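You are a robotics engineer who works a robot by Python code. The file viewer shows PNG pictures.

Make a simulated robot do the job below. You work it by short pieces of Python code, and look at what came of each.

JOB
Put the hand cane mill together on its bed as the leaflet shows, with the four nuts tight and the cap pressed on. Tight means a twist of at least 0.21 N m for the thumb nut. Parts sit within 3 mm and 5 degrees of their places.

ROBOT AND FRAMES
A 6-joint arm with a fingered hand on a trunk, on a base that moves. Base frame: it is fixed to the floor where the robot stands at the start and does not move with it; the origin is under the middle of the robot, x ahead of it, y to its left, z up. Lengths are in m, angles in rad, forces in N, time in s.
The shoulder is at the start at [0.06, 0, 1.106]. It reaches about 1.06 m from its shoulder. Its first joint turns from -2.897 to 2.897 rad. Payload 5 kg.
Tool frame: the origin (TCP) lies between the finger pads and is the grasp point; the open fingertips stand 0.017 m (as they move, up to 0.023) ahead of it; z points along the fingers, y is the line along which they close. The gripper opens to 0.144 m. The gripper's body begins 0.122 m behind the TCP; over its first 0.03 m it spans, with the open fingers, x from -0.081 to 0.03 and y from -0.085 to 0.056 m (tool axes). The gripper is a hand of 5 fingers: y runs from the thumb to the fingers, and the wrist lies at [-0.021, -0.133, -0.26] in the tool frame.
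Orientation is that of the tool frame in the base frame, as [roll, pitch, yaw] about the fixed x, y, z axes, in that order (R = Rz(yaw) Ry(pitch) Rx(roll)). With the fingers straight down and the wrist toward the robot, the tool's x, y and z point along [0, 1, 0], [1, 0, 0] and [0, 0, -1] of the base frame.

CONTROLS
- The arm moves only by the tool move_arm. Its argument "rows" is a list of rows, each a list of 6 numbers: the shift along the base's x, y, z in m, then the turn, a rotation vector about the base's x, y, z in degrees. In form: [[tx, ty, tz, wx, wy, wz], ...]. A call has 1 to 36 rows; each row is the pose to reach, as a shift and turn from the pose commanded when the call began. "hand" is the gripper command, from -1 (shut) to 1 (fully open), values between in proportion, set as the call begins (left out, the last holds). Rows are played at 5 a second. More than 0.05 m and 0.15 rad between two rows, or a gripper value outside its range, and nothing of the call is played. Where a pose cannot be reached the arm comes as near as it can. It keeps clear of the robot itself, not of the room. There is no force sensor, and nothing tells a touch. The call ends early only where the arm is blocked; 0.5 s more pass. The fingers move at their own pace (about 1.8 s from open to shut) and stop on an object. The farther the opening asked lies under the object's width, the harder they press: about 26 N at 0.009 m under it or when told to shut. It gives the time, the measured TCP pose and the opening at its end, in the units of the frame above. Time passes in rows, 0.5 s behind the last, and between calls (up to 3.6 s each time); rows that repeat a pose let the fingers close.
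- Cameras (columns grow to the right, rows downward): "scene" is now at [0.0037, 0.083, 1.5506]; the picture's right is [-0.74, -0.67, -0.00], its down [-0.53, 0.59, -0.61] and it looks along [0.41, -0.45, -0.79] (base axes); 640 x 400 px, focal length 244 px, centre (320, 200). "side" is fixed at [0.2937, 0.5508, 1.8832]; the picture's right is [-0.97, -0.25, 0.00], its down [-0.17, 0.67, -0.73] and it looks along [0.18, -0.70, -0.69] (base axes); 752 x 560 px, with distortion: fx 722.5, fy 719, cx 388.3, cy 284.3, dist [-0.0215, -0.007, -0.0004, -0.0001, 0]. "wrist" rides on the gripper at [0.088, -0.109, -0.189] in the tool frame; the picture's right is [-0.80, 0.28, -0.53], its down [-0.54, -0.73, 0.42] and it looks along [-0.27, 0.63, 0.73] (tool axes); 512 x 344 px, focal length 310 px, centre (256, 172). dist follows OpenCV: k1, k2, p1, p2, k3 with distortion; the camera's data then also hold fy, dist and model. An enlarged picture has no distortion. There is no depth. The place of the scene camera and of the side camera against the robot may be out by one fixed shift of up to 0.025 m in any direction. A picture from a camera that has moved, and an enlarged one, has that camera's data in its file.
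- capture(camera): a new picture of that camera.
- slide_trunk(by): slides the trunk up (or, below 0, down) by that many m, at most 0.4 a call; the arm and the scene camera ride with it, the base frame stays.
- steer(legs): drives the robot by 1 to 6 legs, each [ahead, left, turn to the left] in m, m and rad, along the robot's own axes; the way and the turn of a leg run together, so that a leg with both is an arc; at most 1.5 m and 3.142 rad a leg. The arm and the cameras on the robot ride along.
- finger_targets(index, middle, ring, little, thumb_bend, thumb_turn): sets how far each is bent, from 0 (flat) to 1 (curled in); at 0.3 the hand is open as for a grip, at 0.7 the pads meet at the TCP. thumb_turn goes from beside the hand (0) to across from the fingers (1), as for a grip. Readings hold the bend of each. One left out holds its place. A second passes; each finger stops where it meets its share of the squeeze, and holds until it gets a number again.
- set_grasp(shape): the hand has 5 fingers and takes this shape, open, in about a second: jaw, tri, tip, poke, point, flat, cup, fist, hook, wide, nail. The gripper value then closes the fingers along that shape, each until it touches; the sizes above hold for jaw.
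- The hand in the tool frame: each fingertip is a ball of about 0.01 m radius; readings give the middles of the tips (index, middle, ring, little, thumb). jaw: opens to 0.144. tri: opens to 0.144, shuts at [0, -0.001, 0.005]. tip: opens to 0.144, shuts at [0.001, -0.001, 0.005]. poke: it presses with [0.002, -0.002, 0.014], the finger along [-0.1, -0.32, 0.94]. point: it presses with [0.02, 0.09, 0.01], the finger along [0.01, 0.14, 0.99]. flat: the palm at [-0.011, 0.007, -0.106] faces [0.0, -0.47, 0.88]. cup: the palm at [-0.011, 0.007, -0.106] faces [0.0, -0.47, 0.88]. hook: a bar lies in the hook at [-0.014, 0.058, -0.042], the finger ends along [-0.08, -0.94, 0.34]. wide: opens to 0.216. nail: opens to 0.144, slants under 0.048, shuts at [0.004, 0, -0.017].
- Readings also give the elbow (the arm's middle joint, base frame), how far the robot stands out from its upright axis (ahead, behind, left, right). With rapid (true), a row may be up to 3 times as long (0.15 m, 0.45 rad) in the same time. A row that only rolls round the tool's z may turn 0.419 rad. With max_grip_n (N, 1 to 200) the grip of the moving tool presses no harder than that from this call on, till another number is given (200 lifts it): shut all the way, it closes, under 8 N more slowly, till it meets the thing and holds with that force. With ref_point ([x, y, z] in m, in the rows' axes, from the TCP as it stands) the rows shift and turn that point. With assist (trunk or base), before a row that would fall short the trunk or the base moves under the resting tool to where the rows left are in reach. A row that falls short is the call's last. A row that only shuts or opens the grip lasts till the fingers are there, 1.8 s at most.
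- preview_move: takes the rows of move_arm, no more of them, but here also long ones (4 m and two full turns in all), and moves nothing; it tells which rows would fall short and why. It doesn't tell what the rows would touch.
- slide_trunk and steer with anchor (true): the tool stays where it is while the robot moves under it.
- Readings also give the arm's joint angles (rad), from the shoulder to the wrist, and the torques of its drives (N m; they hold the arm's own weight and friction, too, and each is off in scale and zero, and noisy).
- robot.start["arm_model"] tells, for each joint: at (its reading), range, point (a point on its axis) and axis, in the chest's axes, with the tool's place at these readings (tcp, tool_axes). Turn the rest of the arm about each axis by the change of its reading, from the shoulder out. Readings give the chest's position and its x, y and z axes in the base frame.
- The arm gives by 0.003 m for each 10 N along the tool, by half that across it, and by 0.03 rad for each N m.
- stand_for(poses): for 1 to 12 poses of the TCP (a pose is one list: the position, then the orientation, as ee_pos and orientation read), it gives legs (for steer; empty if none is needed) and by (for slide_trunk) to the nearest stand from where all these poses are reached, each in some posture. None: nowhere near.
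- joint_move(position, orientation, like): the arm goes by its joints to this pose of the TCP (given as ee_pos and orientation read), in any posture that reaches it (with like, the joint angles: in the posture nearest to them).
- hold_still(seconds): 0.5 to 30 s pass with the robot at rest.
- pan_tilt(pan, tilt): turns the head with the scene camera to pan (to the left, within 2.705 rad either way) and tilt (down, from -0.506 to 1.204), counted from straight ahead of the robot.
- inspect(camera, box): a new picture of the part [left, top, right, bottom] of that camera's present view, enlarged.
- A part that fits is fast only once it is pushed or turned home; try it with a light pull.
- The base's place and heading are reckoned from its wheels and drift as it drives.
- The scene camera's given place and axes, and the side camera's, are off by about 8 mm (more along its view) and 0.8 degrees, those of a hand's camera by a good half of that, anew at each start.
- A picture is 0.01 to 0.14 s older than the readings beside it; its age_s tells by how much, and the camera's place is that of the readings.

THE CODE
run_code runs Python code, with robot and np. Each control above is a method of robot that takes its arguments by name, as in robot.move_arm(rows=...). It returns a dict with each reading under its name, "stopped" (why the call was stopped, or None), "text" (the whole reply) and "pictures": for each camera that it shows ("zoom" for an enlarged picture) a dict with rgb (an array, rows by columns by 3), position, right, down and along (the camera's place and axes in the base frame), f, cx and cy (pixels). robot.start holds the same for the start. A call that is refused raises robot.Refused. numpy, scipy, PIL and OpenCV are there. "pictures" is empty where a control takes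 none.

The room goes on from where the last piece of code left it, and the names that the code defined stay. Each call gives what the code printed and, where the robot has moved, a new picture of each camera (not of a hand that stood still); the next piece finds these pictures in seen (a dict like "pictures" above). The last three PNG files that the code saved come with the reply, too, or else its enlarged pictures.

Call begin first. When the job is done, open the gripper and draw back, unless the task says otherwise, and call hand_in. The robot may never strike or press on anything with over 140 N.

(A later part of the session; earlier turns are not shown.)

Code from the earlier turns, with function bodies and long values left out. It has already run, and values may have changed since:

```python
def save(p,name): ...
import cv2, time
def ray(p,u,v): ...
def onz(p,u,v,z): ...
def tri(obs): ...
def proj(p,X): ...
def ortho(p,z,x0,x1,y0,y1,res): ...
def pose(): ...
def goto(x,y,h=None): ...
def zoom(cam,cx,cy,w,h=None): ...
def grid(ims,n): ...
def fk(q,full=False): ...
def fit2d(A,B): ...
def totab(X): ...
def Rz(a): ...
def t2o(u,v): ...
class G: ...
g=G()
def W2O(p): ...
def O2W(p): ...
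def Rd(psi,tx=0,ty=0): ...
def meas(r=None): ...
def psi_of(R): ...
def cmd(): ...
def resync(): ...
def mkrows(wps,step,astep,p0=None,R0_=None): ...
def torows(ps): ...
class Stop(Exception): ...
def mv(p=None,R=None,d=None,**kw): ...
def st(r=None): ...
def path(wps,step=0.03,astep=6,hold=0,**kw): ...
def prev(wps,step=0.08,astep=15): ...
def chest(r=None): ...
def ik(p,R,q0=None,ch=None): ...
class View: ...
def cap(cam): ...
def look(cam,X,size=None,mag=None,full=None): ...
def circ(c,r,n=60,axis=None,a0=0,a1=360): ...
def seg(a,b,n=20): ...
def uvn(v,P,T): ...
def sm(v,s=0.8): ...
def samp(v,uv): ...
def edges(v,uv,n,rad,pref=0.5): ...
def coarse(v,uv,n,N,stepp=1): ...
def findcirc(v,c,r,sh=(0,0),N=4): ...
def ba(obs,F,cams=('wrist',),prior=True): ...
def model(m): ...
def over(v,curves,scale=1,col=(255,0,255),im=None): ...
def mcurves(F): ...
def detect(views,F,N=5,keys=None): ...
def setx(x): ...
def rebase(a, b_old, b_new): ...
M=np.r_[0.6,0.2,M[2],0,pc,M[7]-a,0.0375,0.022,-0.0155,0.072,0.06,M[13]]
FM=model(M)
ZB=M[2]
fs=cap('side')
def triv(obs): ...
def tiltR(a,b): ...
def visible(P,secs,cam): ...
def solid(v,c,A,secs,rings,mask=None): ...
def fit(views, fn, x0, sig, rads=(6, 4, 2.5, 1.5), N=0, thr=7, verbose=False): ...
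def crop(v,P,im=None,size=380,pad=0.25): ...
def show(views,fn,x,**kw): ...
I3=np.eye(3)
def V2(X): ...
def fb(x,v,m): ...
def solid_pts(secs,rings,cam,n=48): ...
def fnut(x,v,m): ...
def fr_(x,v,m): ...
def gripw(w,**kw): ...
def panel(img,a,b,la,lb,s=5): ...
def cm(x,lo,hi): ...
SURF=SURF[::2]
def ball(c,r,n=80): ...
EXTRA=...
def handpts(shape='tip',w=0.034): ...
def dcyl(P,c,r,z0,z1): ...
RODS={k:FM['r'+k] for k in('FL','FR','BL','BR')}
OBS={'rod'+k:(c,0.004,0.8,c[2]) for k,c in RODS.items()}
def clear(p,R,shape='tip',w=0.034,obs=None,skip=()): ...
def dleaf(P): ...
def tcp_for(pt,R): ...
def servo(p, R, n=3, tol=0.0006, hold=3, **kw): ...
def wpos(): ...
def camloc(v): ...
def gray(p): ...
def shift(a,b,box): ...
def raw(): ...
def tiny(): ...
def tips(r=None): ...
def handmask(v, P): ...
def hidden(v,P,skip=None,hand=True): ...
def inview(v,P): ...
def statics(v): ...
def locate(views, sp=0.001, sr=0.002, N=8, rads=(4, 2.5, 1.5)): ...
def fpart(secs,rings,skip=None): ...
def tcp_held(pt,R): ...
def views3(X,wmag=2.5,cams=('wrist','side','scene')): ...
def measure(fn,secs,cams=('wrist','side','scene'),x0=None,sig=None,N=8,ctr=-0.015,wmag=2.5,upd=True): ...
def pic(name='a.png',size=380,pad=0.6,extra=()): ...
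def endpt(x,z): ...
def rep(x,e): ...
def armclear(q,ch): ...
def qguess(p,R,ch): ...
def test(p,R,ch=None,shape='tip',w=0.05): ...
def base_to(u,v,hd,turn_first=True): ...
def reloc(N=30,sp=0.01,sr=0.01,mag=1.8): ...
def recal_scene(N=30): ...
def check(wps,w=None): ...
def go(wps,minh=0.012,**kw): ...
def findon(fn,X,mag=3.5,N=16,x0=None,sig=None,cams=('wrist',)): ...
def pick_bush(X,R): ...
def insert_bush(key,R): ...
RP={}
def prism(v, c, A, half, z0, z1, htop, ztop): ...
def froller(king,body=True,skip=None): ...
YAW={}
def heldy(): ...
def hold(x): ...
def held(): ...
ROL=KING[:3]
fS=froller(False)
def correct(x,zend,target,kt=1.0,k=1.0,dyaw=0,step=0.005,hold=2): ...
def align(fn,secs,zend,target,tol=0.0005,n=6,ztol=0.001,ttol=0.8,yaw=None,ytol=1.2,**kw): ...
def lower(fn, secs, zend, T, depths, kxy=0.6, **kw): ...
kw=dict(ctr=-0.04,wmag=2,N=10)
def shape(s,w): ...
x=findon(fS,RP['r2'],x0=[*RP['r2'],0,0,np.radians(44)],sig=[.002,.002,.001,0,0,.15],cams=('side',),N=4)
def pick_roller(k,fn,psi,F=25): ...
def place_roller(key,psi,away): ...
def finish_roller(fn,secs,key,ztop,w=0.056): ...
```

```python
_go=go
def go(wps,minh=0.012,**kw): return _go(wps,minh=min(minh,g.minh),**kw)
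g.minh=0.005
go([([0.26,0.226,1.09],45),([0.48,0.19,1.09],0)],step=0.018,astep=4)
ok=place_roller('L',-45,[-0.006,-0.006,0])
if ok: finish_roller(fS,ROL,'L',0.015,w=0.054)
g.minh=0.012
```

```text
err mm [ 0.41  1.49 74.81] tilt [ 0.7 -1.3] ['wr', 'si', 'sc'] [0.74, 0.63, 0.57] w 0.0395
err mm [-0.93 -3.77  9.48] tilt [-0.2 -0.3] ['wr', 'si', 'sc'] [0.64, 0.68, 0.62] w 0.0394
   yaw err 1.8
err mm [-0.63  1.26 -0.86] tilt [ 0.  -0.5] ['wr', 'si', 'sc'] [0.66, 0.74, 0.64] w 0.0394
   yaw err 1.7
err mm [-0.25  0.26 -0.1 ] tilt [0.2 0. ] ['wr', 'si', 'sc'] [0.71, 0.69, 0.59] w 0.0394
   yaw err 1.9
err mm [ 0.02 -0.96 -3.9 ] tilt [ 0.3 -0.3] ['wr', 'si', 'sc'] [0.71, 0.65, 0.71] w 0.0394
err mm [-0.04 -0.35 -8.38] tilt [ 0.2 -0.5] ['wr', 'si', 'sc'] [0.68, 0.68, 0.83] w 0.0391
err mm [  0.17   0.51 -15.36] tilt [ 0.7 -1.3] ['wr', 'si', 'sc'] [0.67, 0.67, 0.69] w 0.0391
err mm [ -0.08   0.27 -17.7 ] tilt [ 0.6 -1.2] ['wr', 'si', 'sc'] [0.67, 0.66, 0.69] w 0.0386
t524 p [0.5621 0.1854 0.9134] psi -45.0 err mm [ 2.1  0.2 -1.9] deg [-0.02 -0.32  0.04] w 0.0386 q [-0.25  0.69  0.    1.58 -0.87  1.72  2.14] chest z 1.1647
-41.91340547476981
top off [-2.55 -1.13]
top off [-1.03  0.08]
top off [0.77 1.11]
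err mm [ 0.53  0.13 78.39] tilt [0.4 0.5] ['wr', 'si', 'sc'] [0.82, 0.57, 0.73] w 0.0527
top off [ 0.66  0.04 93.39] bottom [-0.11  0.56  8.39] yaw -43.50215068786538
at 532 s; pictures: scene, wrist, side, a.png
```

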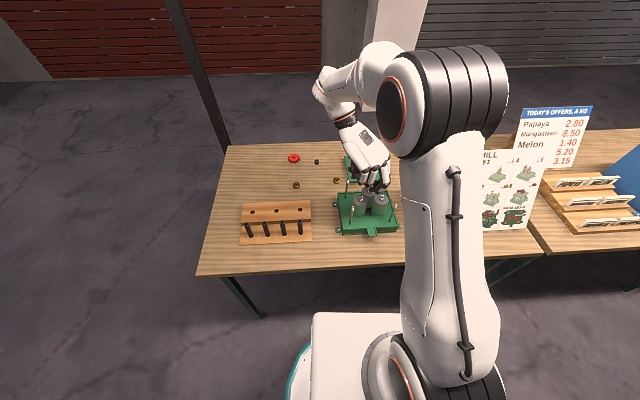

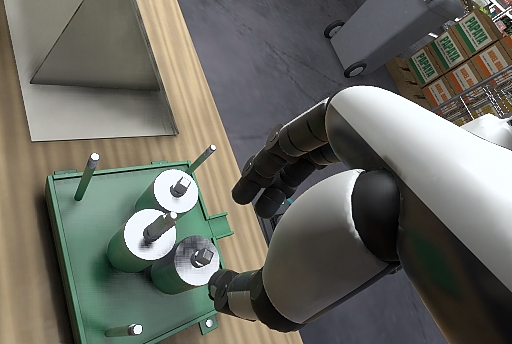

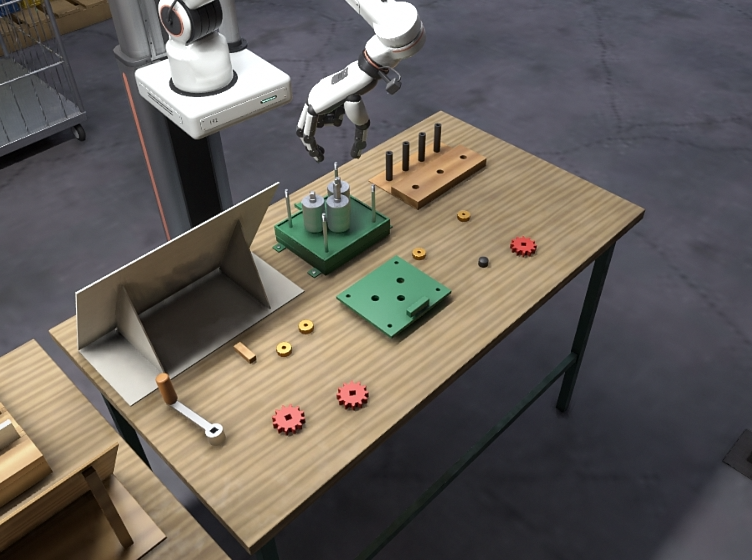

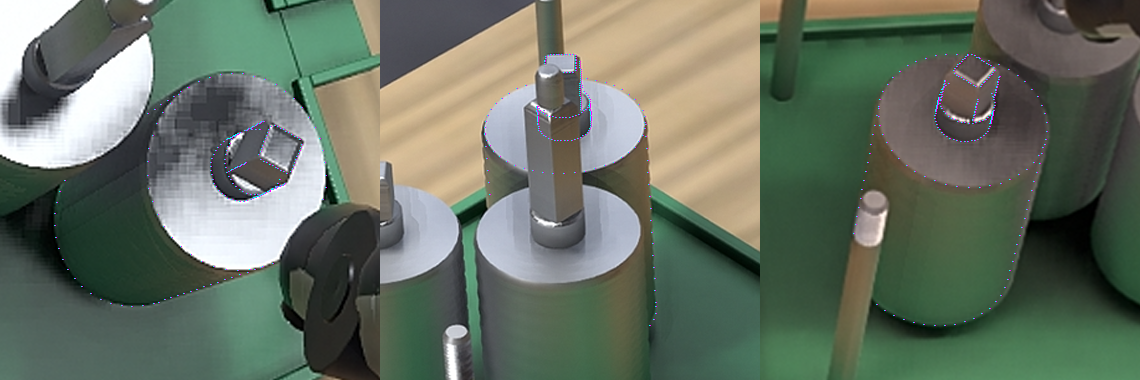

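```python
for k,c in RODS.items():
    print(k,' '.join('%d:%.0f'%(a,1e3*clear([c[0],c[1],0.913],a,'tri',0.028,skip=('rod'+k,))[0]) for a in range(-45,136,10)))
SPA=[(-0.0785,0,0.0088)];fP=fpart(SPA,[(0,0.0045)])
go([([0.56,0.185,1.06],-30),([0.45,0.16,1.06],30)])
SP={}
for i,u in enumerate([0.35,0.29,0.23,0.17]):
    X=np.array([u,0.135,0.8813]);x=findon(fP,X,sig=[.003,.003,0.0005,0.01,0.01],cams=('side',),N=10);print(x,g.q);SP[i]=x[:3]
    OBS['sp%d'%i]=(x[:3],0.009,0.8,x[2])
for a in (45,60,75,90,110): print(a,clear(SP[0]+[0,0,-0.006],a,'tri',0.036,skip=('sp0',)),test(SP[0],a)[:2],test(SP[3],a)[:2])
tiny()
```

```text
FL -45:18 -35:14 -25:9 -15:4 -5:-1 5:-4 15:-7 25:-8 35:-7 45:-5 55:-6 65:-6 75:-6 85:-5 95:-3 105:1 115:6 125:11 135:13
FR -45:-6 -35:-6 -25:-4 -15:0 -5:6 5:9 15:13 25:17 35:16 45:11 55:6 65:1 75:-4 85:-6 95:-8 105:-9 115:-7 125:-5 135:-6
BL -45:9 -35:12 -25:12 -15:11 -5:8 5:10 15:8 25:4 35:-2 45:-4 55:1 65:7 75:11 85:15 95:16 105:16 115:14 125:13 135:14
BR -45:13 -35:18 -25:26 -15:24 -5:18 5:15 15:12 25:9 35:8 45:10 55:13 65:14 75:13 85:15 95:15 105:13 115:10 125:6 135:4
[ 0.3503  0.1351  0.8813  0.0016 -0.001 ] [0.88]
[ 0.2904  0.1351  0.8813  0.0016 -0.0015] [0.88]
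[0.2303 0.1351 0.8813 0.0011 0.0001] [0.88]
[0.1703 0.135  0.8813 0.0003 0.0005] [0.87]
45 (np.float64(0.021810743304064475), 'sp1') (array([-0.77,  0.46,  0.  ,  2.11, -1.25,  0.92,  2.04]), np.float64(0.0)) (array([-1.02,  0.72,  0.  ,  1.65, -1.1 ,  1.22,  1.87]), np.float64(0.0))
60 (np.float64(0.029053217395767113), 'sp1') (array([-0.74,  0.4 ,  0.  ,  2.21, -1.41,  0.74,  2.05]), np.float64(0.0)) (array([-1.01,  0.64,  0.  ,  1.78, -1.17,  1.01,  1.84]), np.float64(0.0))
75 (np.float64(0.03593211916378335), 'sp1') (array([-0.68,  0.35,  0.  ,  2.3 , -1.64,  0.55,  2.1 ]), np.float64(0.0)) (array([-0.98,  0.58,  0.  ,  1.89, -1.27,  0.79,  1.82]), np.float64(0.0))
90 (np.float64(0.03538476365500156), 'sp1') (array([-0.6 ,  0.32,  0.  ,  2.35, -2.  ,  0.37,  2.25]), np.float64(0.0)) (array([-0.93,  0.53,  0.  ,  1.99, -1.41,  0.57,  1.81]), np.float64(0.0))
110 (np.float64(0.0244392816031599), 'sp1') (array([-0.48,  0.31,  0.  ,  2.37,  0.19, -0.21, -0.04]), np.float64(0.0)) (array([-0.84,  0.49,  0.  ,  2.06, -1.68,  0.28,  1.87]), np.float64(0.0))
at 535 s; pictures: scene, wrist, side, t.png
```

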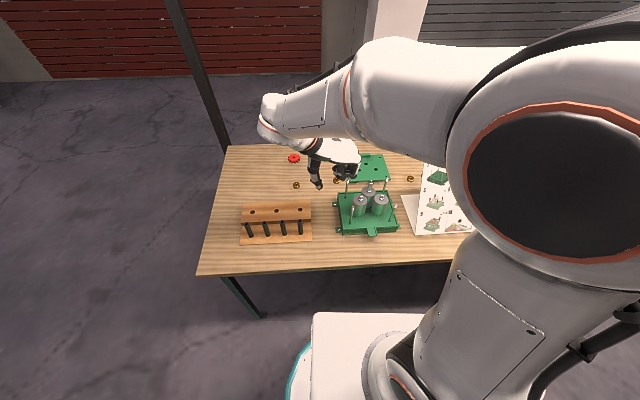

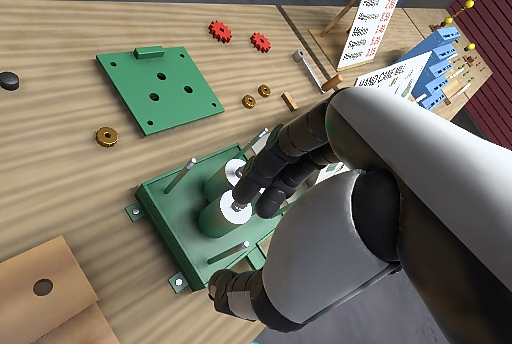

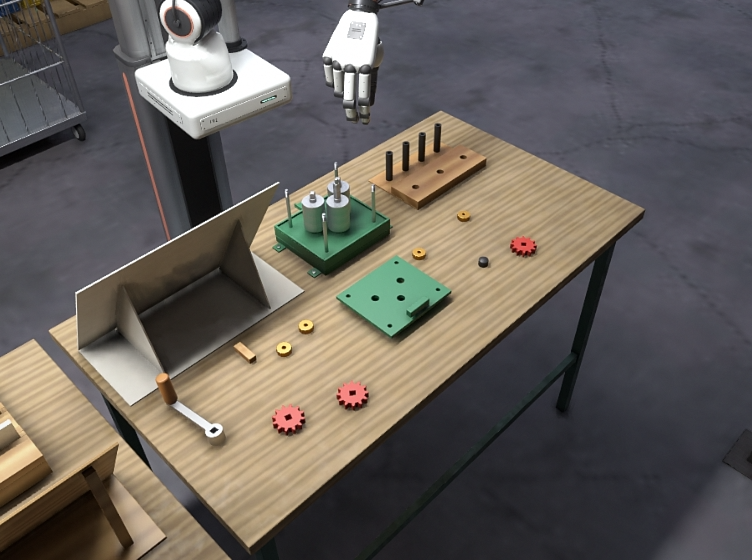

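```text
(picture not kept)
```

```python
def pick_spacer(i,psi=60,F=12):
    X=SP[i];R=Rd(psi);OBS.pop('sp%d'%i,None)
    gripw(0.036,hold=3)
    go([(tcp_for(X+[0,0,0.14],R),R),(tcp_for(X+[0,0,0.06],R),R)]);servo(tcp_for(X+[0,0,0.025],R),R,n=1,step=0.015)
    print(servo(tcp_for(X+[0,0,-0.012],R),R,step=0.008))
    mv(hand=-1,max_grip_n=F,hold=8);st();print(tips()[[0,1,4]]-X);hold([*X,0,0])
    mv(d=[0,0,0.03],step=0.004);mv(d=[0,0,0.055],step=0.008,hold=2);st()
    x=findon(fP,held()[:3]-[0,0,0.03],x0=held(),sig=[.002,.002,.003,.05,.05],N=14,mag=2.2,cams=('wrist','side'));print(x,held(),g.q);hold(x)
pick_spacer(0);pic(pad=0.3)
```

```text
[-0.0001  0.0004  0.0003]
t547 p [0.3508 0.1354 0.8736] psi 60.1 err mm [ 3.6 -0.2 -1.7] deg [-0.03 -0.12  0.07] w 0.0071 q [-0.74  0.42  0.    2.21 -1.43  0.73  2.07] chest z 1.1654
[[-0.0047  0.0154 -0.0142]
 [ 0.0178  0.0044 -0.0126]
 [-0.008  -0.0124 -0.0118]]
t551 p [0.3489 0.1361 0.9606] psi 60.0 err mm [1.7 0.5 0.3] deg [-0.06 -0.17 -0.04] w 0.0073 q [-0.74  0.22  0.    2.2  -1.22  0.84  1.74] chest z 1.1654
[ 0.3466  0.1359  0.9688 -0.0076 -0.0336] [ 0.3485  0.1358  0.9683 -0.0005 -0.0009] [0.37, 1.0]
at 551 s; pictures: scene, wrist, side, a.png
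```

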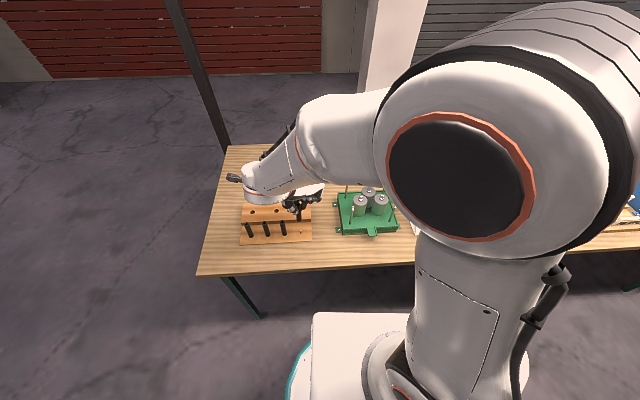

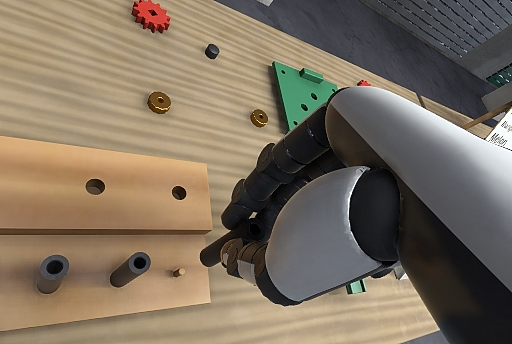

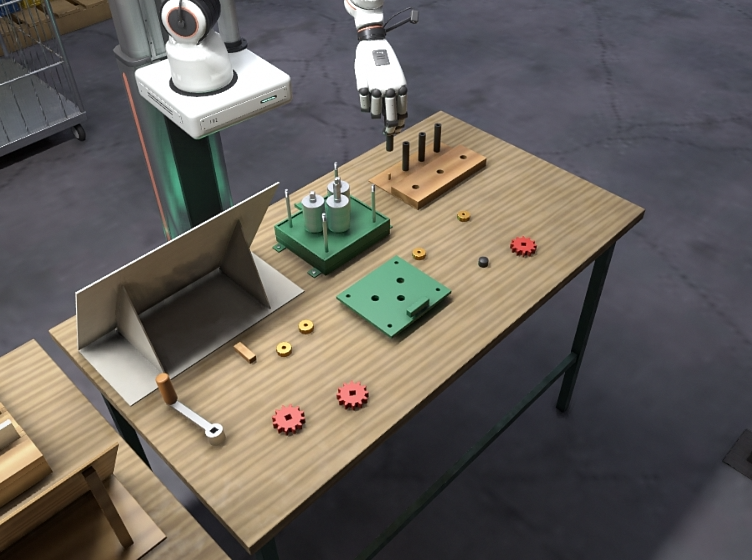

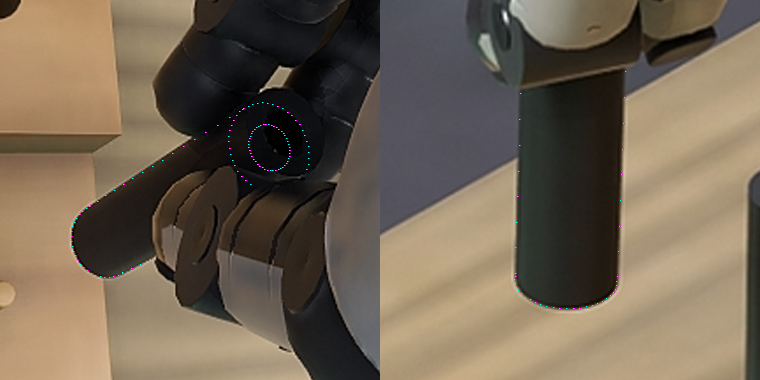

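```python
kws=dict(ctr=-0.06,wmag=2,N=12,sig=[.002,.002,.002,.04,.04])
def spacer_over(key,psi):
    T=RODS[key];R=Rd(psi);p=cmd()[0]
    go([([p[0],p[1],1.085],cmd()[1]),(tcp_held(T+[0,0,0.0785+0.07],R),R)],step=0.025,astep=6)
    go([(tcp_held(T+[0,0,0.0785+0.014],R)+g.off,R)],step=0.012,hold=3)
    x=measure(fP,SPA,**kws);rep(x,endpt(x,-0.0785)-T);print(g.lqs)
spacer_over('BR',-20);pic(pad=0.3,size=450)
```

```text
err mm [-2.2  -3.29 17.22] tilt [0.3 3.2] ['wr', 'si', 'sc'] [0.83, 0.74, 0.87] w 0.0074
[(0.85, 298), (0.83, 1050)]
at 557 s; pictures: scene, wrist, side, a.png
```

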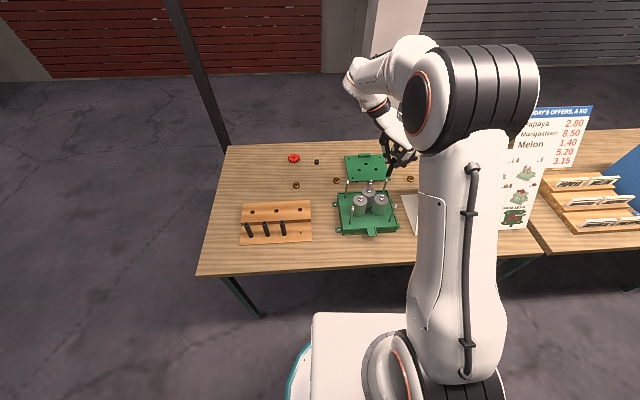

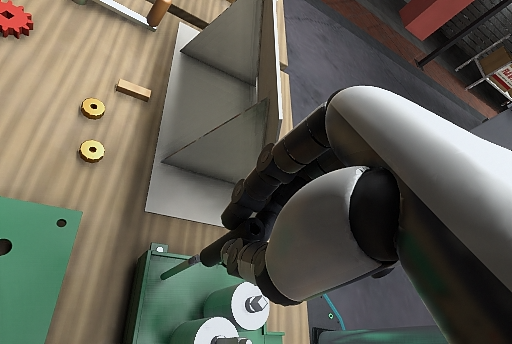

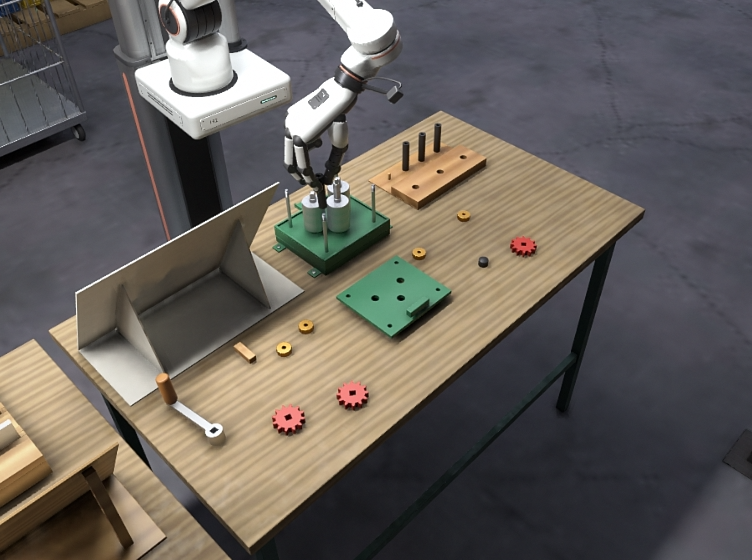

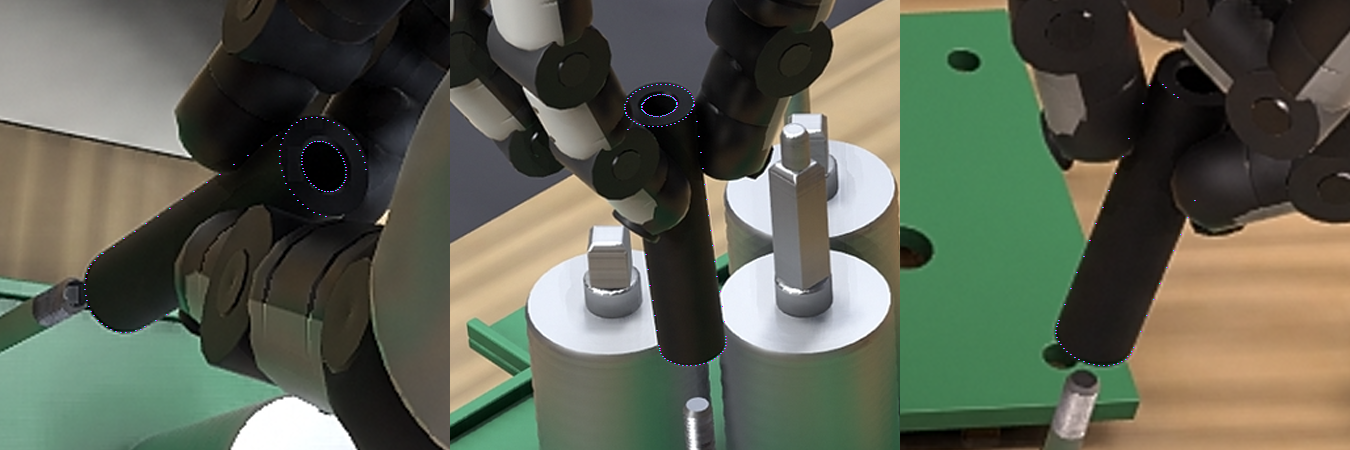

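```python
def spacer_on(key):
    T=RODS[key]
    x,e=align(fP,SPA,-0.0785,T+[0,0,0.003],tol=0.0006,n=6,**kws)
    if not lower(fP,SPA,-0.0785,T,[0.003,0.009],**kws): pic(pad=0.3);return False
    for dp in [0.025,0.05,0.075,0.09,0.1015]:
        x=g.x;e=endpt(x,-0.0785)-T;et=endpt(x,-0.012)-T
        mv(d=[-0.7*et[0],-0.7*et[1],-dp-e[2]],step=0.005,hold=2);x=measure(fP,SPA,**{**kws,'ctr':-0.03});e=endpt(x,-0.0785)-T;rep(x,e)
        if e[2]>-dp+0.004: print('lags');pic(pad=0.3);return False
    st();gripw(0.027,hold=6);mv(d=[0,0,0.05],step=0.008);mv(d=[0,0,0.06],hold=2)
    x=measure(fP,SPA,x0=[T[0],T[1],ZB+0.0785,0,0],upd=False,**{**kws,'ctr':-0.03,'wmag':2.5});rep(x,x[:3]-[T[0],T[1],ZB+0.0785]);pic(pad=0.3)
    g.solids['sp'+key]=(x[:3],tiltR(x[3],x[4]),SPA,[]);g.solids['rod'+key]=(T,I3,[(-0.025,-0.019,0.004)],[(0,0.003)]);OBS['sp'+key]=(x[:3],0.009,0.84,x[2]);return True
ok=spacer_on('BR')
```

```text
err mm [-2.23 -3.31 14.16] tilt [0.3 3.2] ['wr', 'si', 'sc'] [0.75, 0.77, 0.83] w 0.0074
err mm [-0.46  0.08 -0.44] tilt [-0.   0.5] ['wr', 'si', 'sc'] [0.87, 0.7, 0.89] w 0.0074
err mm [-0.51  0.25 -3.87] tilt [-0.2  0.1] ['wr', 'si', 'sc'] [0.76, 0.69, 1.0] w 0.0074
err mm [-0.29  0.31 -9.29] tilt [-0.1  0.5] ['wr', 'si', 'sc'] [0.79, 0.72, 0.89] w 0.0074
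err mm [ -0.17   0.17 -25.02] tilt [-0.4 -0.5] ['wr', 'si', 'sc'] [0.86, 0.73, 0.98] w 0.0067
err mm [  0.46  -0.31 -51.01] tilt [0.2 0.1] ['wr', 'si', 'sc'] [0.79, 0.61, 0.98] w 0.0067
err mm [  0.05   0.05 -74.49] tilt [-0.3 -0.3] ['wr', 'si', 'sc'] [0.63, 0.64, 0.93] w 0.0067
err mm [  0.35  -0.21 -90.75] tilt [-0.2 -0.1] ['wr', 'si'] [0.42, 0.69] w 0.0067
err mm [  -0.43   -0.8  -101.19] tilt [-0.3 -0.2] ['wr', 'si'] [0.63, 0.57] w 0.0061
t568 p [0.6703 0.2597 0.9092] psi -20.1 err mm [ 2.2 -0.7 -2.7] deg [-0.01 -0.11 -0.06] w 0.0061 q [-0.14  0.74  0.    1.52 -1.11  1.49  1.89] chest z 1.1637
err mm [-0.36 -0.43  0.02] tilt [-0.2  0.1] ['wr', 'si', 'sc'] [0.81, 0.72, 0.8] w 0.0283
at 573 s; pictures: scene, wrist, side, a.png
```

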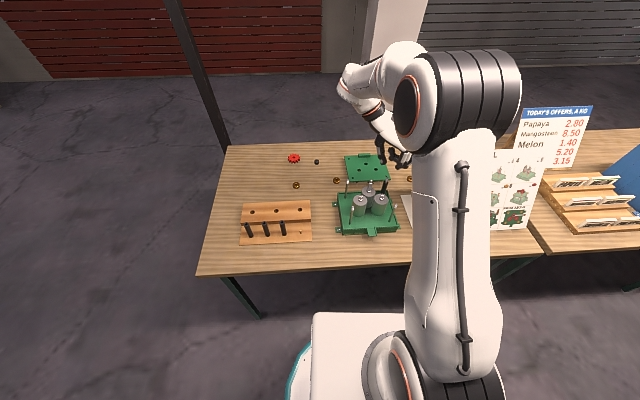

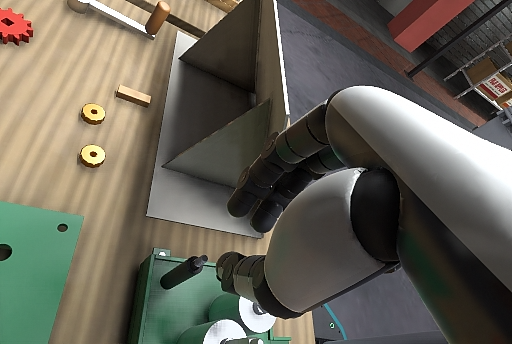

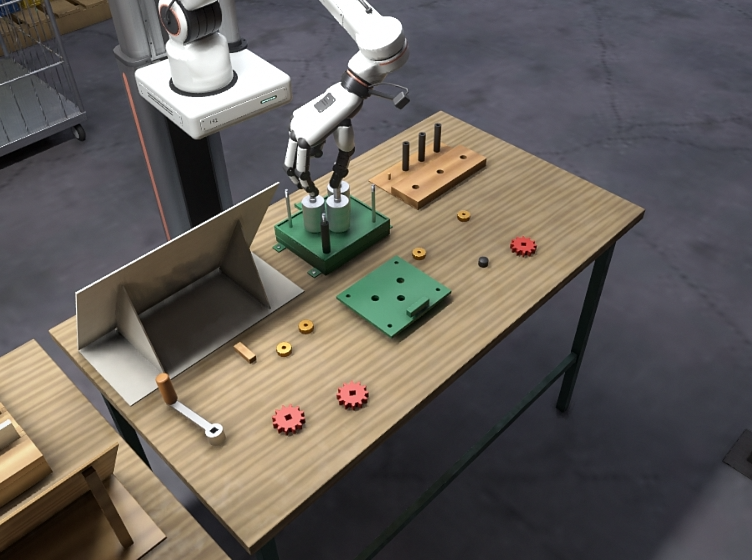

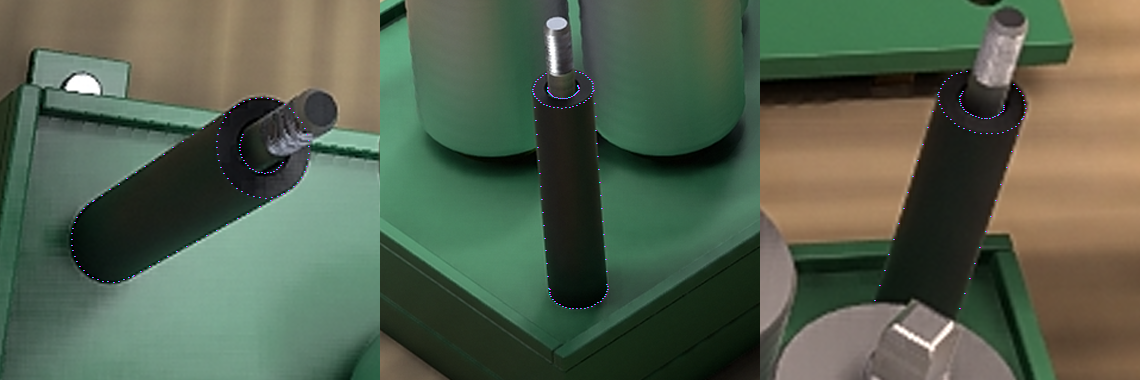

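```python
def up(z=1.06):
    p,R=cmd()
    if p[2]<z-0.002: mv([p[0],p[1],z])
up();go([([0.45,0.2,1.06],30)])
pick_spacer(1);spacer_over('FR',27);ok=spacer_on('FR')
```

```text
[ 0.0002  0.0003 -0.0007]
t589 p [0.2905 0.1355 0.8746] psi 60.1 err mm [ 2.7 -1.7 -1.6] deg [ 0.08 -0.05  0.13] w 0.007 q [-0.84  0.49  0.    2.08 -1.32  0.82  2.  ] chest z 1.1636
[[-0.0041  0.0161 -0.0124]
 [ 0.0183  0.0058 -0.0131]
 [-0.0074 -0.0128 -0.0107]]
t593 p [0.2936 0.1359 0.96  ] psi 60.1 err mm [ 5.8 -1.3 -1.2] deg [ 0.02 -0.14  0.13] w 0.0073 q [-0.84  0.3   0.    2.08 -1.18  0.93  1.72] chest z 1.1636
[ 0.2945  0.1378  0.9683 -0.0183  0.0224] [ 0.2934  0.1356  0.9667 -0.001  -0.0017] [0.74, 0.98]
err mm [-0.11  1.27 14.58] tilt [1.4 0.4] ['wr', 'si', 'sc'] [0.82, 1.0, 0.75] w 0.0079
[(0.79, 424), (0.78, 1322)]
err mm [-0.07  1.24 11.61] tilt [1.4 0.6] ['wr', 'si', 'sc'] [0.65, 1.0, 0.66] w 0.0079
err mm [-1.32  0.78 -0.35] tilt [0.5 0.2] ['wr', 'si', 'sc'] [0.77, 0.93, 0.74] w 0.0079
err mm [-0.05 -0.21  0.14] tilt [-0.1  0.6] ['wr', 'si', 'sc'] [0.74, 0.93, 0.71] w 0.008
err mm [-0.68 -0.03 -2.32] tilt [-0.2 -0.1] ['wr', 'si', 'sc'] [0.74, 0.98, 0.8] w 0.008
err mm [ -0.09  -0.46 -11.17] tilt [-0.1  0.6] ['wr', 'si', 'sc'] [0.67, 0.77, 0.69] w 0.008
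err mm [ -0.32  -0.42 -24.72] tilt [-0.1  0.5] ['wr', 'si', 'sc'] [0.72, 1.0, 0.76] w 0.008
err mm [  0.07  -0.62 -49.6 ] tilt [-1.2 -0.5] ['wr', 'si', 'sc'] [0.7, 1.0, 0.78] w 0.008
err mm [ -0.5   -0.23 -75.2 ] tilt [-0.5  0.4] ['wr', 'si', 'sc'] [0.66, 0.93, 0.72] w 0.008
err mm [ -0.33   0.12 -89.52] tilt [-0.3  0.4] ['wr', 'si', 'sc'] [0.63, 0.98, 0.87] w 0.0083
err mm [   0.32    1.13 -102.56] tilt [0.3 0. ] ['wr', 'si', 'sc'] [0.7, 0.49, 0.79] w 0.0075
t611 p [0.6693 0.1401 0.9113] psi 27.0 err mm [ 1.6  0.7 -1.7] deg [0.33 0.   0.01] w 0.0075 q [-0.08  0.26  0.    2.31 -1.39  0.72  1.93] chest z 1.1645
err mm [-0.14  0.42  0.12] tilt [ 0.1 -0. ] ['wr', 'si', 'sc'] [0.85, 0.82, 0.78] w 0.0267
at 616 s; pictures: scene, wrist, side, a.png
```

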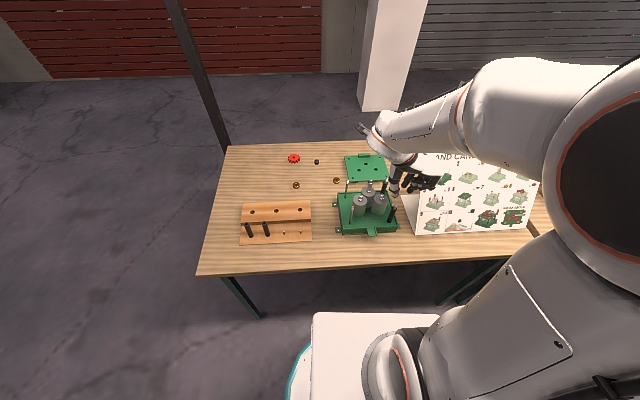

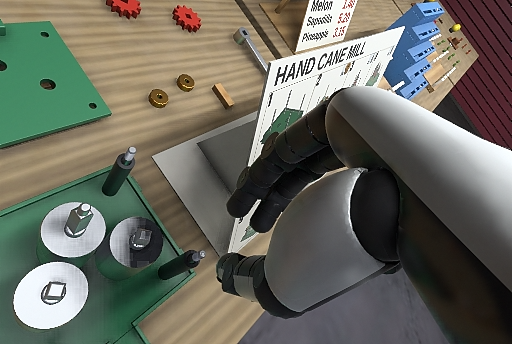

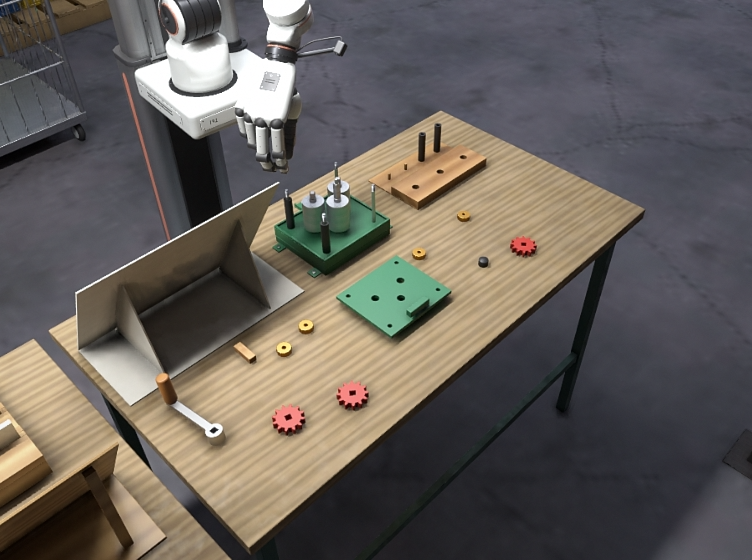

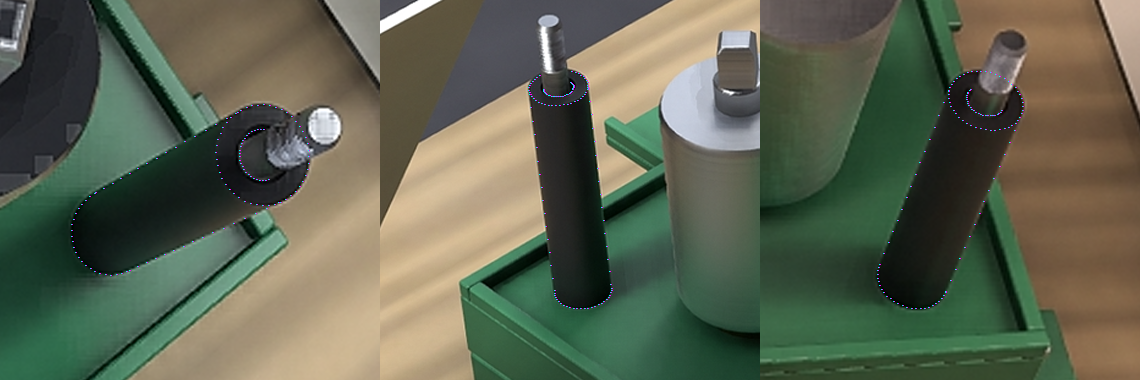

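```python
import io,contextlib
def quiet(f,*a,keep=4,**k):
    b=io.StringIO()
    try:
        with contextlib.redirect_stdout(b): r=f(*a,**k)
    except BaseException:
        print(b.getvalue());raise
    L=b.getvalue().strip().split('\n');print('\n'.join(L if r is False else L[-keep:]));return r
up();go([([0.45,0.17,1.06],45)])
quiet(pick_spacer,2,keep=2);spacer_over('FL',-42);ok=quiet(spacer_on,'FL')
if ok:
    import shutil;shutil.copy('a.png','b.png')
    up();go([([0.42,0.16,1.06],20)])
    quiet(pick_spacer,3,keep=2);spacer_over('BL',-22);ok=quiet(spacer_on,'BL')
```

```text
t637 p [0.2302 0.1362 0.9584] psi 60.0 err mm [ 2.7  0.1 -2.1] deg [0.06 0.17 0.01] w 0.008 q [-0.93  0.4   0.    1.94 -1.15  1.02  1.71] chest z 1.1637
[ 0.2287  0.1336  0.967   0.0201 -0.0075] [ 0.2305  0.135   0.9661 -0.0019  0.0011] [0.3, 0.77]
err mm [ 1.5  -1.47 13.37] tilt [ 2.1 -0.1] ['wr', 'si', 'sc'] [0.71, 0.83, 0.87] w 0.007
[(0.71, 583), (0.8, 895)]
err mm [  0.66   0.75 -89.01] tilt [ 0.2 -0.3] ['wr', 'si'] [0.66, 0.59] w 0.0076
err mm [  -0.52    1.12 -100.17] tilt [0.4 0.2] ['wr', 'si'] [0.78, 0.56] w 0.0075
t654 p [0.5288 0.1427 0.9126] psi -42.1 err mm [ 3.4  0.3 -0. ] deg [-0.12 -0.16 -0.08] w 0.0075 q [-0.34  0.63  0.    1.71 -0.85  1.68  2.2 ] chest z 1.1639
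err mm [-0.28  0.26 -0.03] tilt [ 0.5 -0.2] ['wr', 'si', 'sc'] [0.9, 0.82, 0.74] w 0.0273
t680 p [0.167  0.1362 0.9583] psi 59.7 err mm [ 1.1  0.5 -1.8] deg [ 0.14 -0.28 -0.27] w 0.0063 q [-1.01  0.51  0.    1.76 -1.13  1.13  1.66] chest z 1.1628
[ 0.1688  0.1368  0.9663 -0.0102  0.0186] [0.169  0.1347 0.9659 0.001  0.0017] [0.75, 0.22]
err mm [-4.18  0.34 12.99] tilt [-0.2 -0.9] ['wr', 'si', 'sc'] [0.8, 0.72, 0.94] w 0.0059
[(0.78, 294), (0.46, 1202)]
err mm [  0.45   0.15 -89.02] tilt [-0.1 -0.1] ['wr', 'si'] [0.68, 0.69] w 0.007
err mm [  -0.2    -0.41 -102.59] tilt [0.1 0. ] ['wr', 'si'] [0.73, 0.79] w 0.007
t698 p [0.5304 0.2613 0.9108] psi -22.3 err mm [ 4.2 -0.1 -2.3] deg [-0.23 -0.34 -0.27] w 0.007 q [-0.33  0.79  0.    1.42 -1.    1.65  1.92] chest z 1.165
err mm [ 0.28  0.03 -0.22] tilt [-0.1  0.2] ['wr', 'si'] [0.83, 0.77] w 0.0262
at 703 s; pictures: scene, wrist, side, b.png, a.png
```

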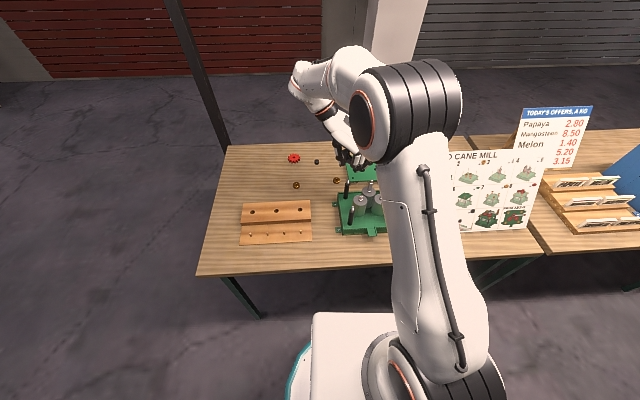

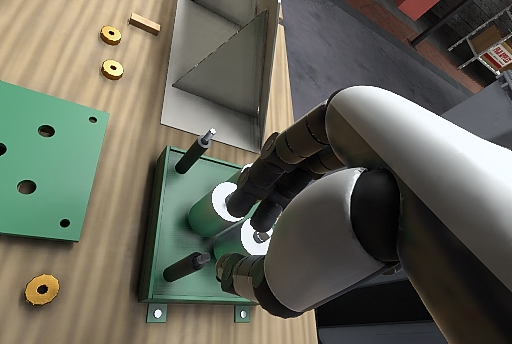

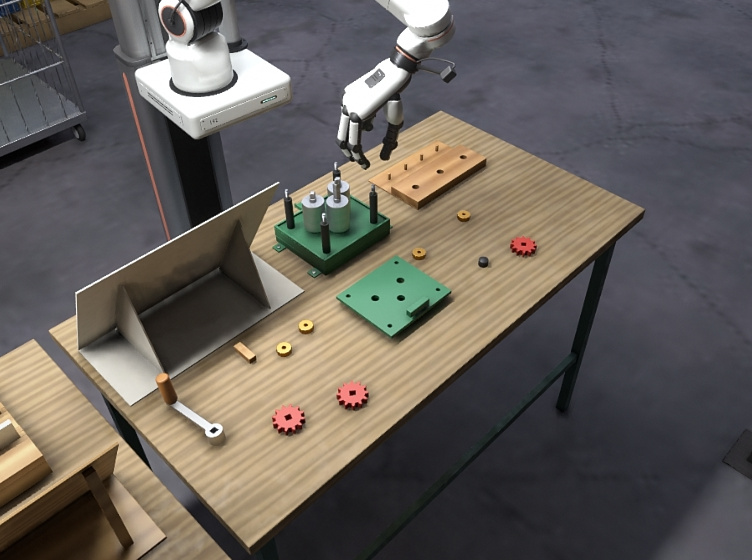

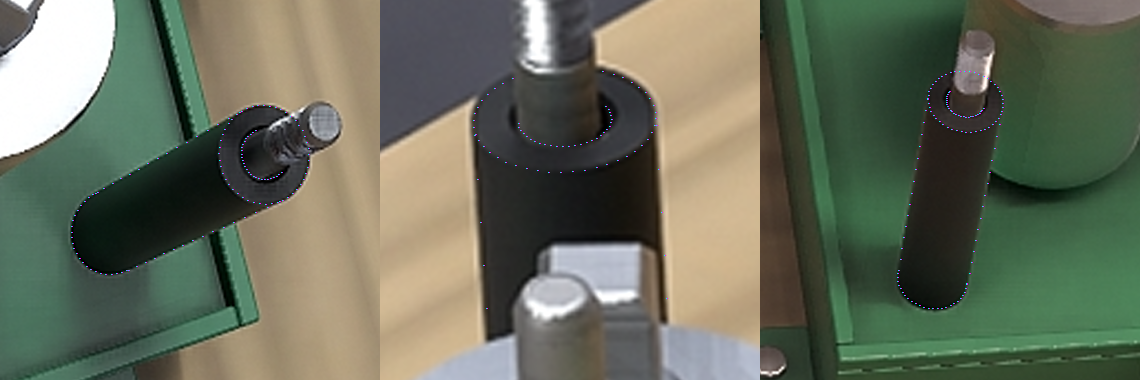

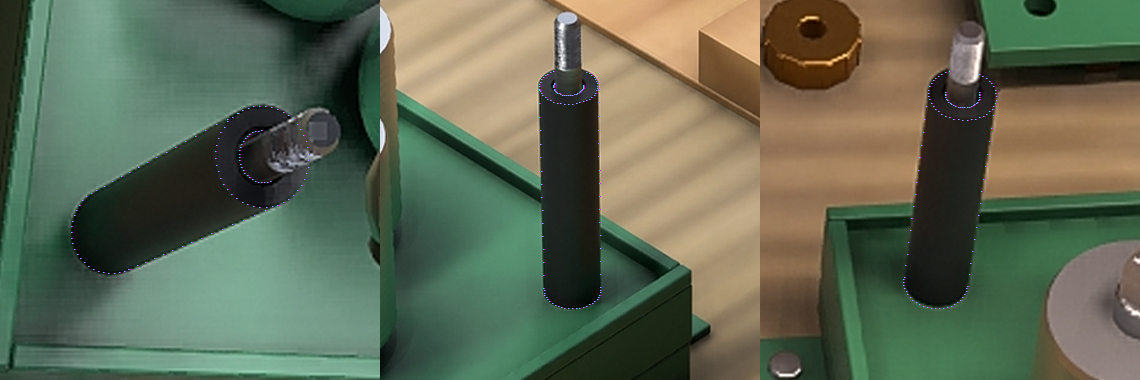

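```python
up(1.08)
for k in list(g.marks):
    if k[0]=='p': del g.marks[k]
PAT=dict(K=(0,0.022),L=(-0.0375,-0.0155),R=(0.0375,-0.0155),FL=(-0.072,-0.06),FR=(0.072,-0.06),BL=(-0.072,0.06),BR=(0.072,0.06))
def fplate(dims=None,skip=None):
    def fn(x,v,m):
        a,b0,b1,t=dims if dims is not None else x[6:10]
        A=tiltR(x[3],x[4])@Rz(x[5]);cam=A.T@(v.C-x[:3]);C=[];vis=[]
        for k,(px,py) in PAT.items(): C.append(circ([px,py,0],0.00857 if len(k)==1 else 0.00473,36));vis+=[True]*36
        cs=np.array([[a,b1],[-a,b1],[-a,-b0],[a,-b0]]);nr=[(0,1),(-1,0),(0,-1),(1,0)]
        for i in range(4):
            p,q=cs[i],cs[(i+1)%4];p,q=p+0.02*(q-p),q+0.02*(p-q);C.append(seg([*p,0],[*q,0],40));C.append(seg([*p,-t],[*q,-t],40));vis+=[True]*40+[bool((cam[:2]-p)@nr[i]>0.01)]*40
        P=np.vstack([c[0] for c in C])@A.T+x[:3];T=np.vstack([c[1] for c in C])@A.T
        if m is None: m=np.array(vis)&inview(v,P)&~hidden(v,P,skip)
        return P[m],T[m],m
    return fn
go([([0.45,0.24,1.10],Rd(0))])
g.last=robot.slide_trunk(by=-0.09);resync()
pc=M[4:7];vv=[look('side',pc,mag=5,full=fs),look('scene',pc,mag=5),look('wrist',pc,mag=1.5)]
fn=fplate();x=fit(vv[:1],fn,[*pc,0,0,0,0.088,0.076,0.076,0.008],[.001,.001,0,0,0,.01,.003,.003,.003,.002],rads=(8,5,3,1.5));print(x,g.q);PD=x[6:10];PL0=x[:6]
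v=vv[0]
im=over(v,[fn(x,v,None)[:2]],col=(0,255,255))
g.last=robot.set_grasp(shape='wide');g.shape='tri'
ims=[im]
for w in (0.176,0.152):
    r=mv(hand=w/0.108-1,hold=8);print(r['width'],r['fingertips']);ims.append(look('side',meas()[0]+[0,0,0.05],0.36,full=fs).rgb)
save(grid([cv2.resize(i,(602,448)) for i in ims],3),'a.png');st()
```

```text
[ 0.6502  0.4397  0.8207  0.      0.     -0.0004  0.0899  0.0777  0.0818  0.    ] [0.97]
0.1751 [[0.0096, 0.0981, -0.0046], [-0.0149, 0.0979, -0.0035], [-0.0387, 0.0988, -0.0097], [-0.0606, 0.093, -0.0354], [-0.0008, -0.0977, -0.0066]]
0.1514 [[0.0073, 0.0852, 0.0021], [-0.0161, 0.0865, 0.0046], [-0.0389, 0.087, -0.0022], [-0.0605, 0.0833, -0.0291], [0.0001, -0.0863, 0.0006]]
t714 p [0.4514 0.2393 1.0079] psi -0.2 err mm [ 0.5 -1.2 -0.7] deg [-0.06  0.    0.06] w 0.1514 q [-0.5   0.45  0.    1.48 -1.17  1.84  1.53] chest z 1.0743
at 714 s; pictures: scene, wrist, side, a.png
```

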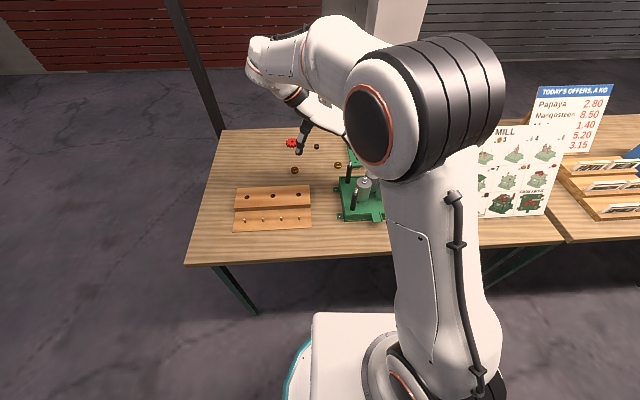

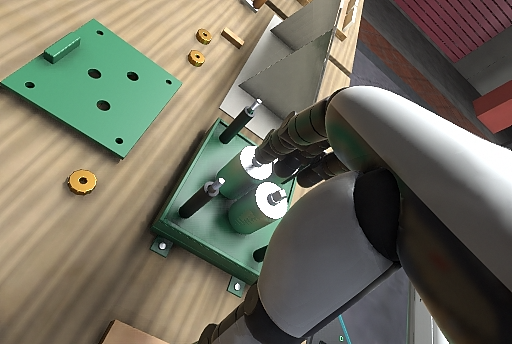

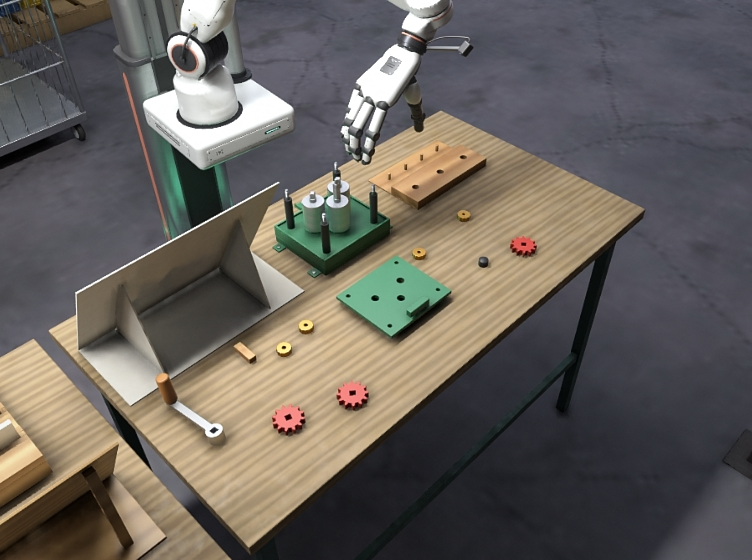

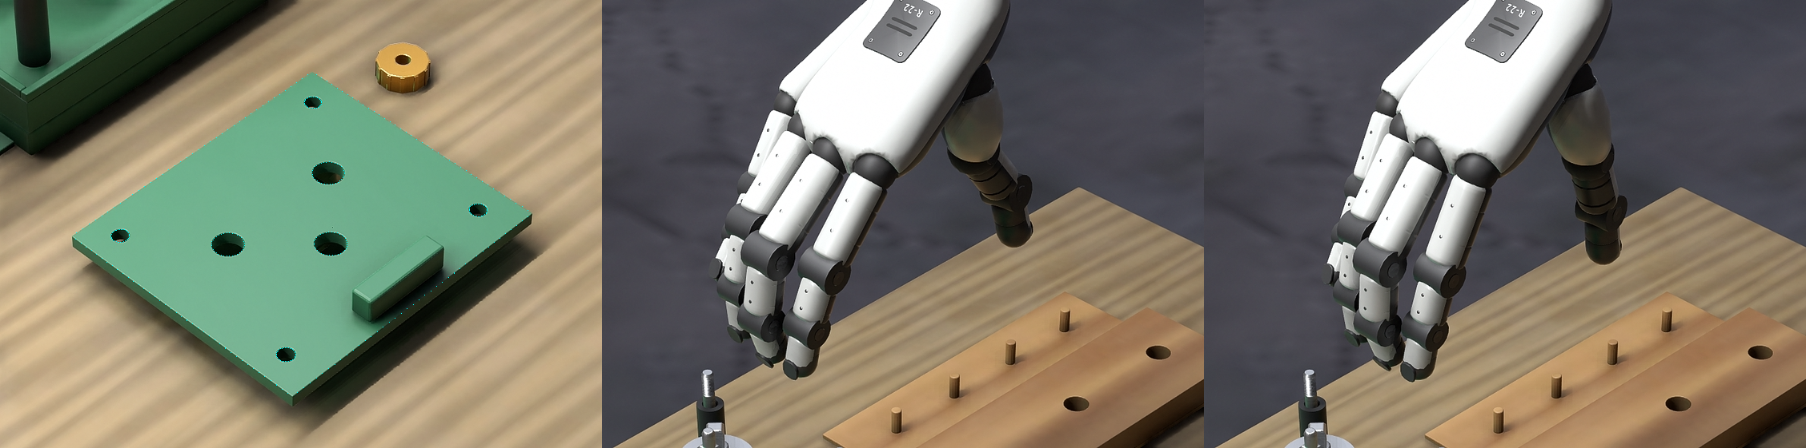

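```python
def caps(pts,r,n=14):
    out=[]
    for a,b in zip(pts[:-1],pts[1:]):
        for t in np.linspace(0,1,int(np.linalg.norm(np.array(b)-a)/0.004)+2): out.append(ball(np.array(a)+t*(np.array(b)-a),r,60))
    return np.vstack(out)
_hp=handpts
def handpts(shape='tip',w=0.034):
    if shape!='wide': return _hp(shape,w)
    y=w/2+0.01;z=0.002-max(0,w-0.15)*0.28;P=[SURF[SURF[:,2]<-0.105]]
    for x0,x1,dz in [(0.018,0.008,0),(-0.008,-0.016,0.002),(-0.035,-0.039,-0.005),(-0.06,-0.061,-0.031)]:
        P.append(caps([[x0,0.043,-0.105+dz*0.4],[(x0+x1)/2,y-0.008,-0.056+dz+z],[x1,y+0.002,-0.024+dz+z],[x1,y,z+dz]],0.012))
    P.append(caps([[0.01,-0.04,-0.115],[0.003,-y+0.012,-0.07],[0,-y-0.004,-0.03+z],[0,-y,z-0.001]],0.014))
    return np.vstack(P+[EXTRA])
g.shape='wide'
def gripW(w,**kw): return mv(hand=float(np.clip(w/0.108-1,-1,1)),hold=kw.pop('hold',6),**kw)
fn=fplate();x=fit(vv[:1],fn,[*PL0,0.09,0.0777,0.0818,0.008],[0]*6+[.0003,.0003,.0003,.001],rads=(3,2,1.5));print(x,g.q);PD=x[6:10];fPl=fplate(PD)
up(1.09);gripW(0.186)
R=Rd(90);PC=PL0[:3]+[-0.006,0.002,0]
go([([0.5,0.33,1.09],40),([0.62,0.44,1.05],85),(PC+[0,0,0.10],R)]);servo(PC+[0,0,0.03],R,n=1,step=0.015);st();print(tips()-PL0[:3])
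v=cap('wrist');x=fit([v],fPl,PL0,[.003,.003,0,0,0,.01],N=6);print(x-PL0,g.q);PC=x[:3]+[-0.006,0.002,0]
print(clear(PC+[0,0,-0.004],R,'wide',0.186));tiny()
```

```text
[ 0.6502  0.4397  0.8207  0.      0.     -0.0004  0.0899  0.0777  0.0819  0.0077] [0.98]
t725 p [0.6424 0.441  0.8511] psi 90.2 err mm [ 0.5 -2.  -0.8] deg [-0.03 -0.29  0.15] w 0.1863 q [ 0.08  0.76  0.    1.39  0.18  0.42 -0.52] chest z 1.0739
[[-0.016   0.1036  0.0405]
 [ 0.0075  0.1043  0.0395]
 [ 0.0306  0.1052  0.0439]
 [ 0.0514  0.0976  0.068 ]
 [-0.0072 -0.1024  0.0412]]
[-0.0003  0.0005  0.      0.      0.      0.0018] [0.92]
(np.float64(0.058027342004803535), 'spBR')
at 725 s; pictures: scene, wrist, side, t.png
```

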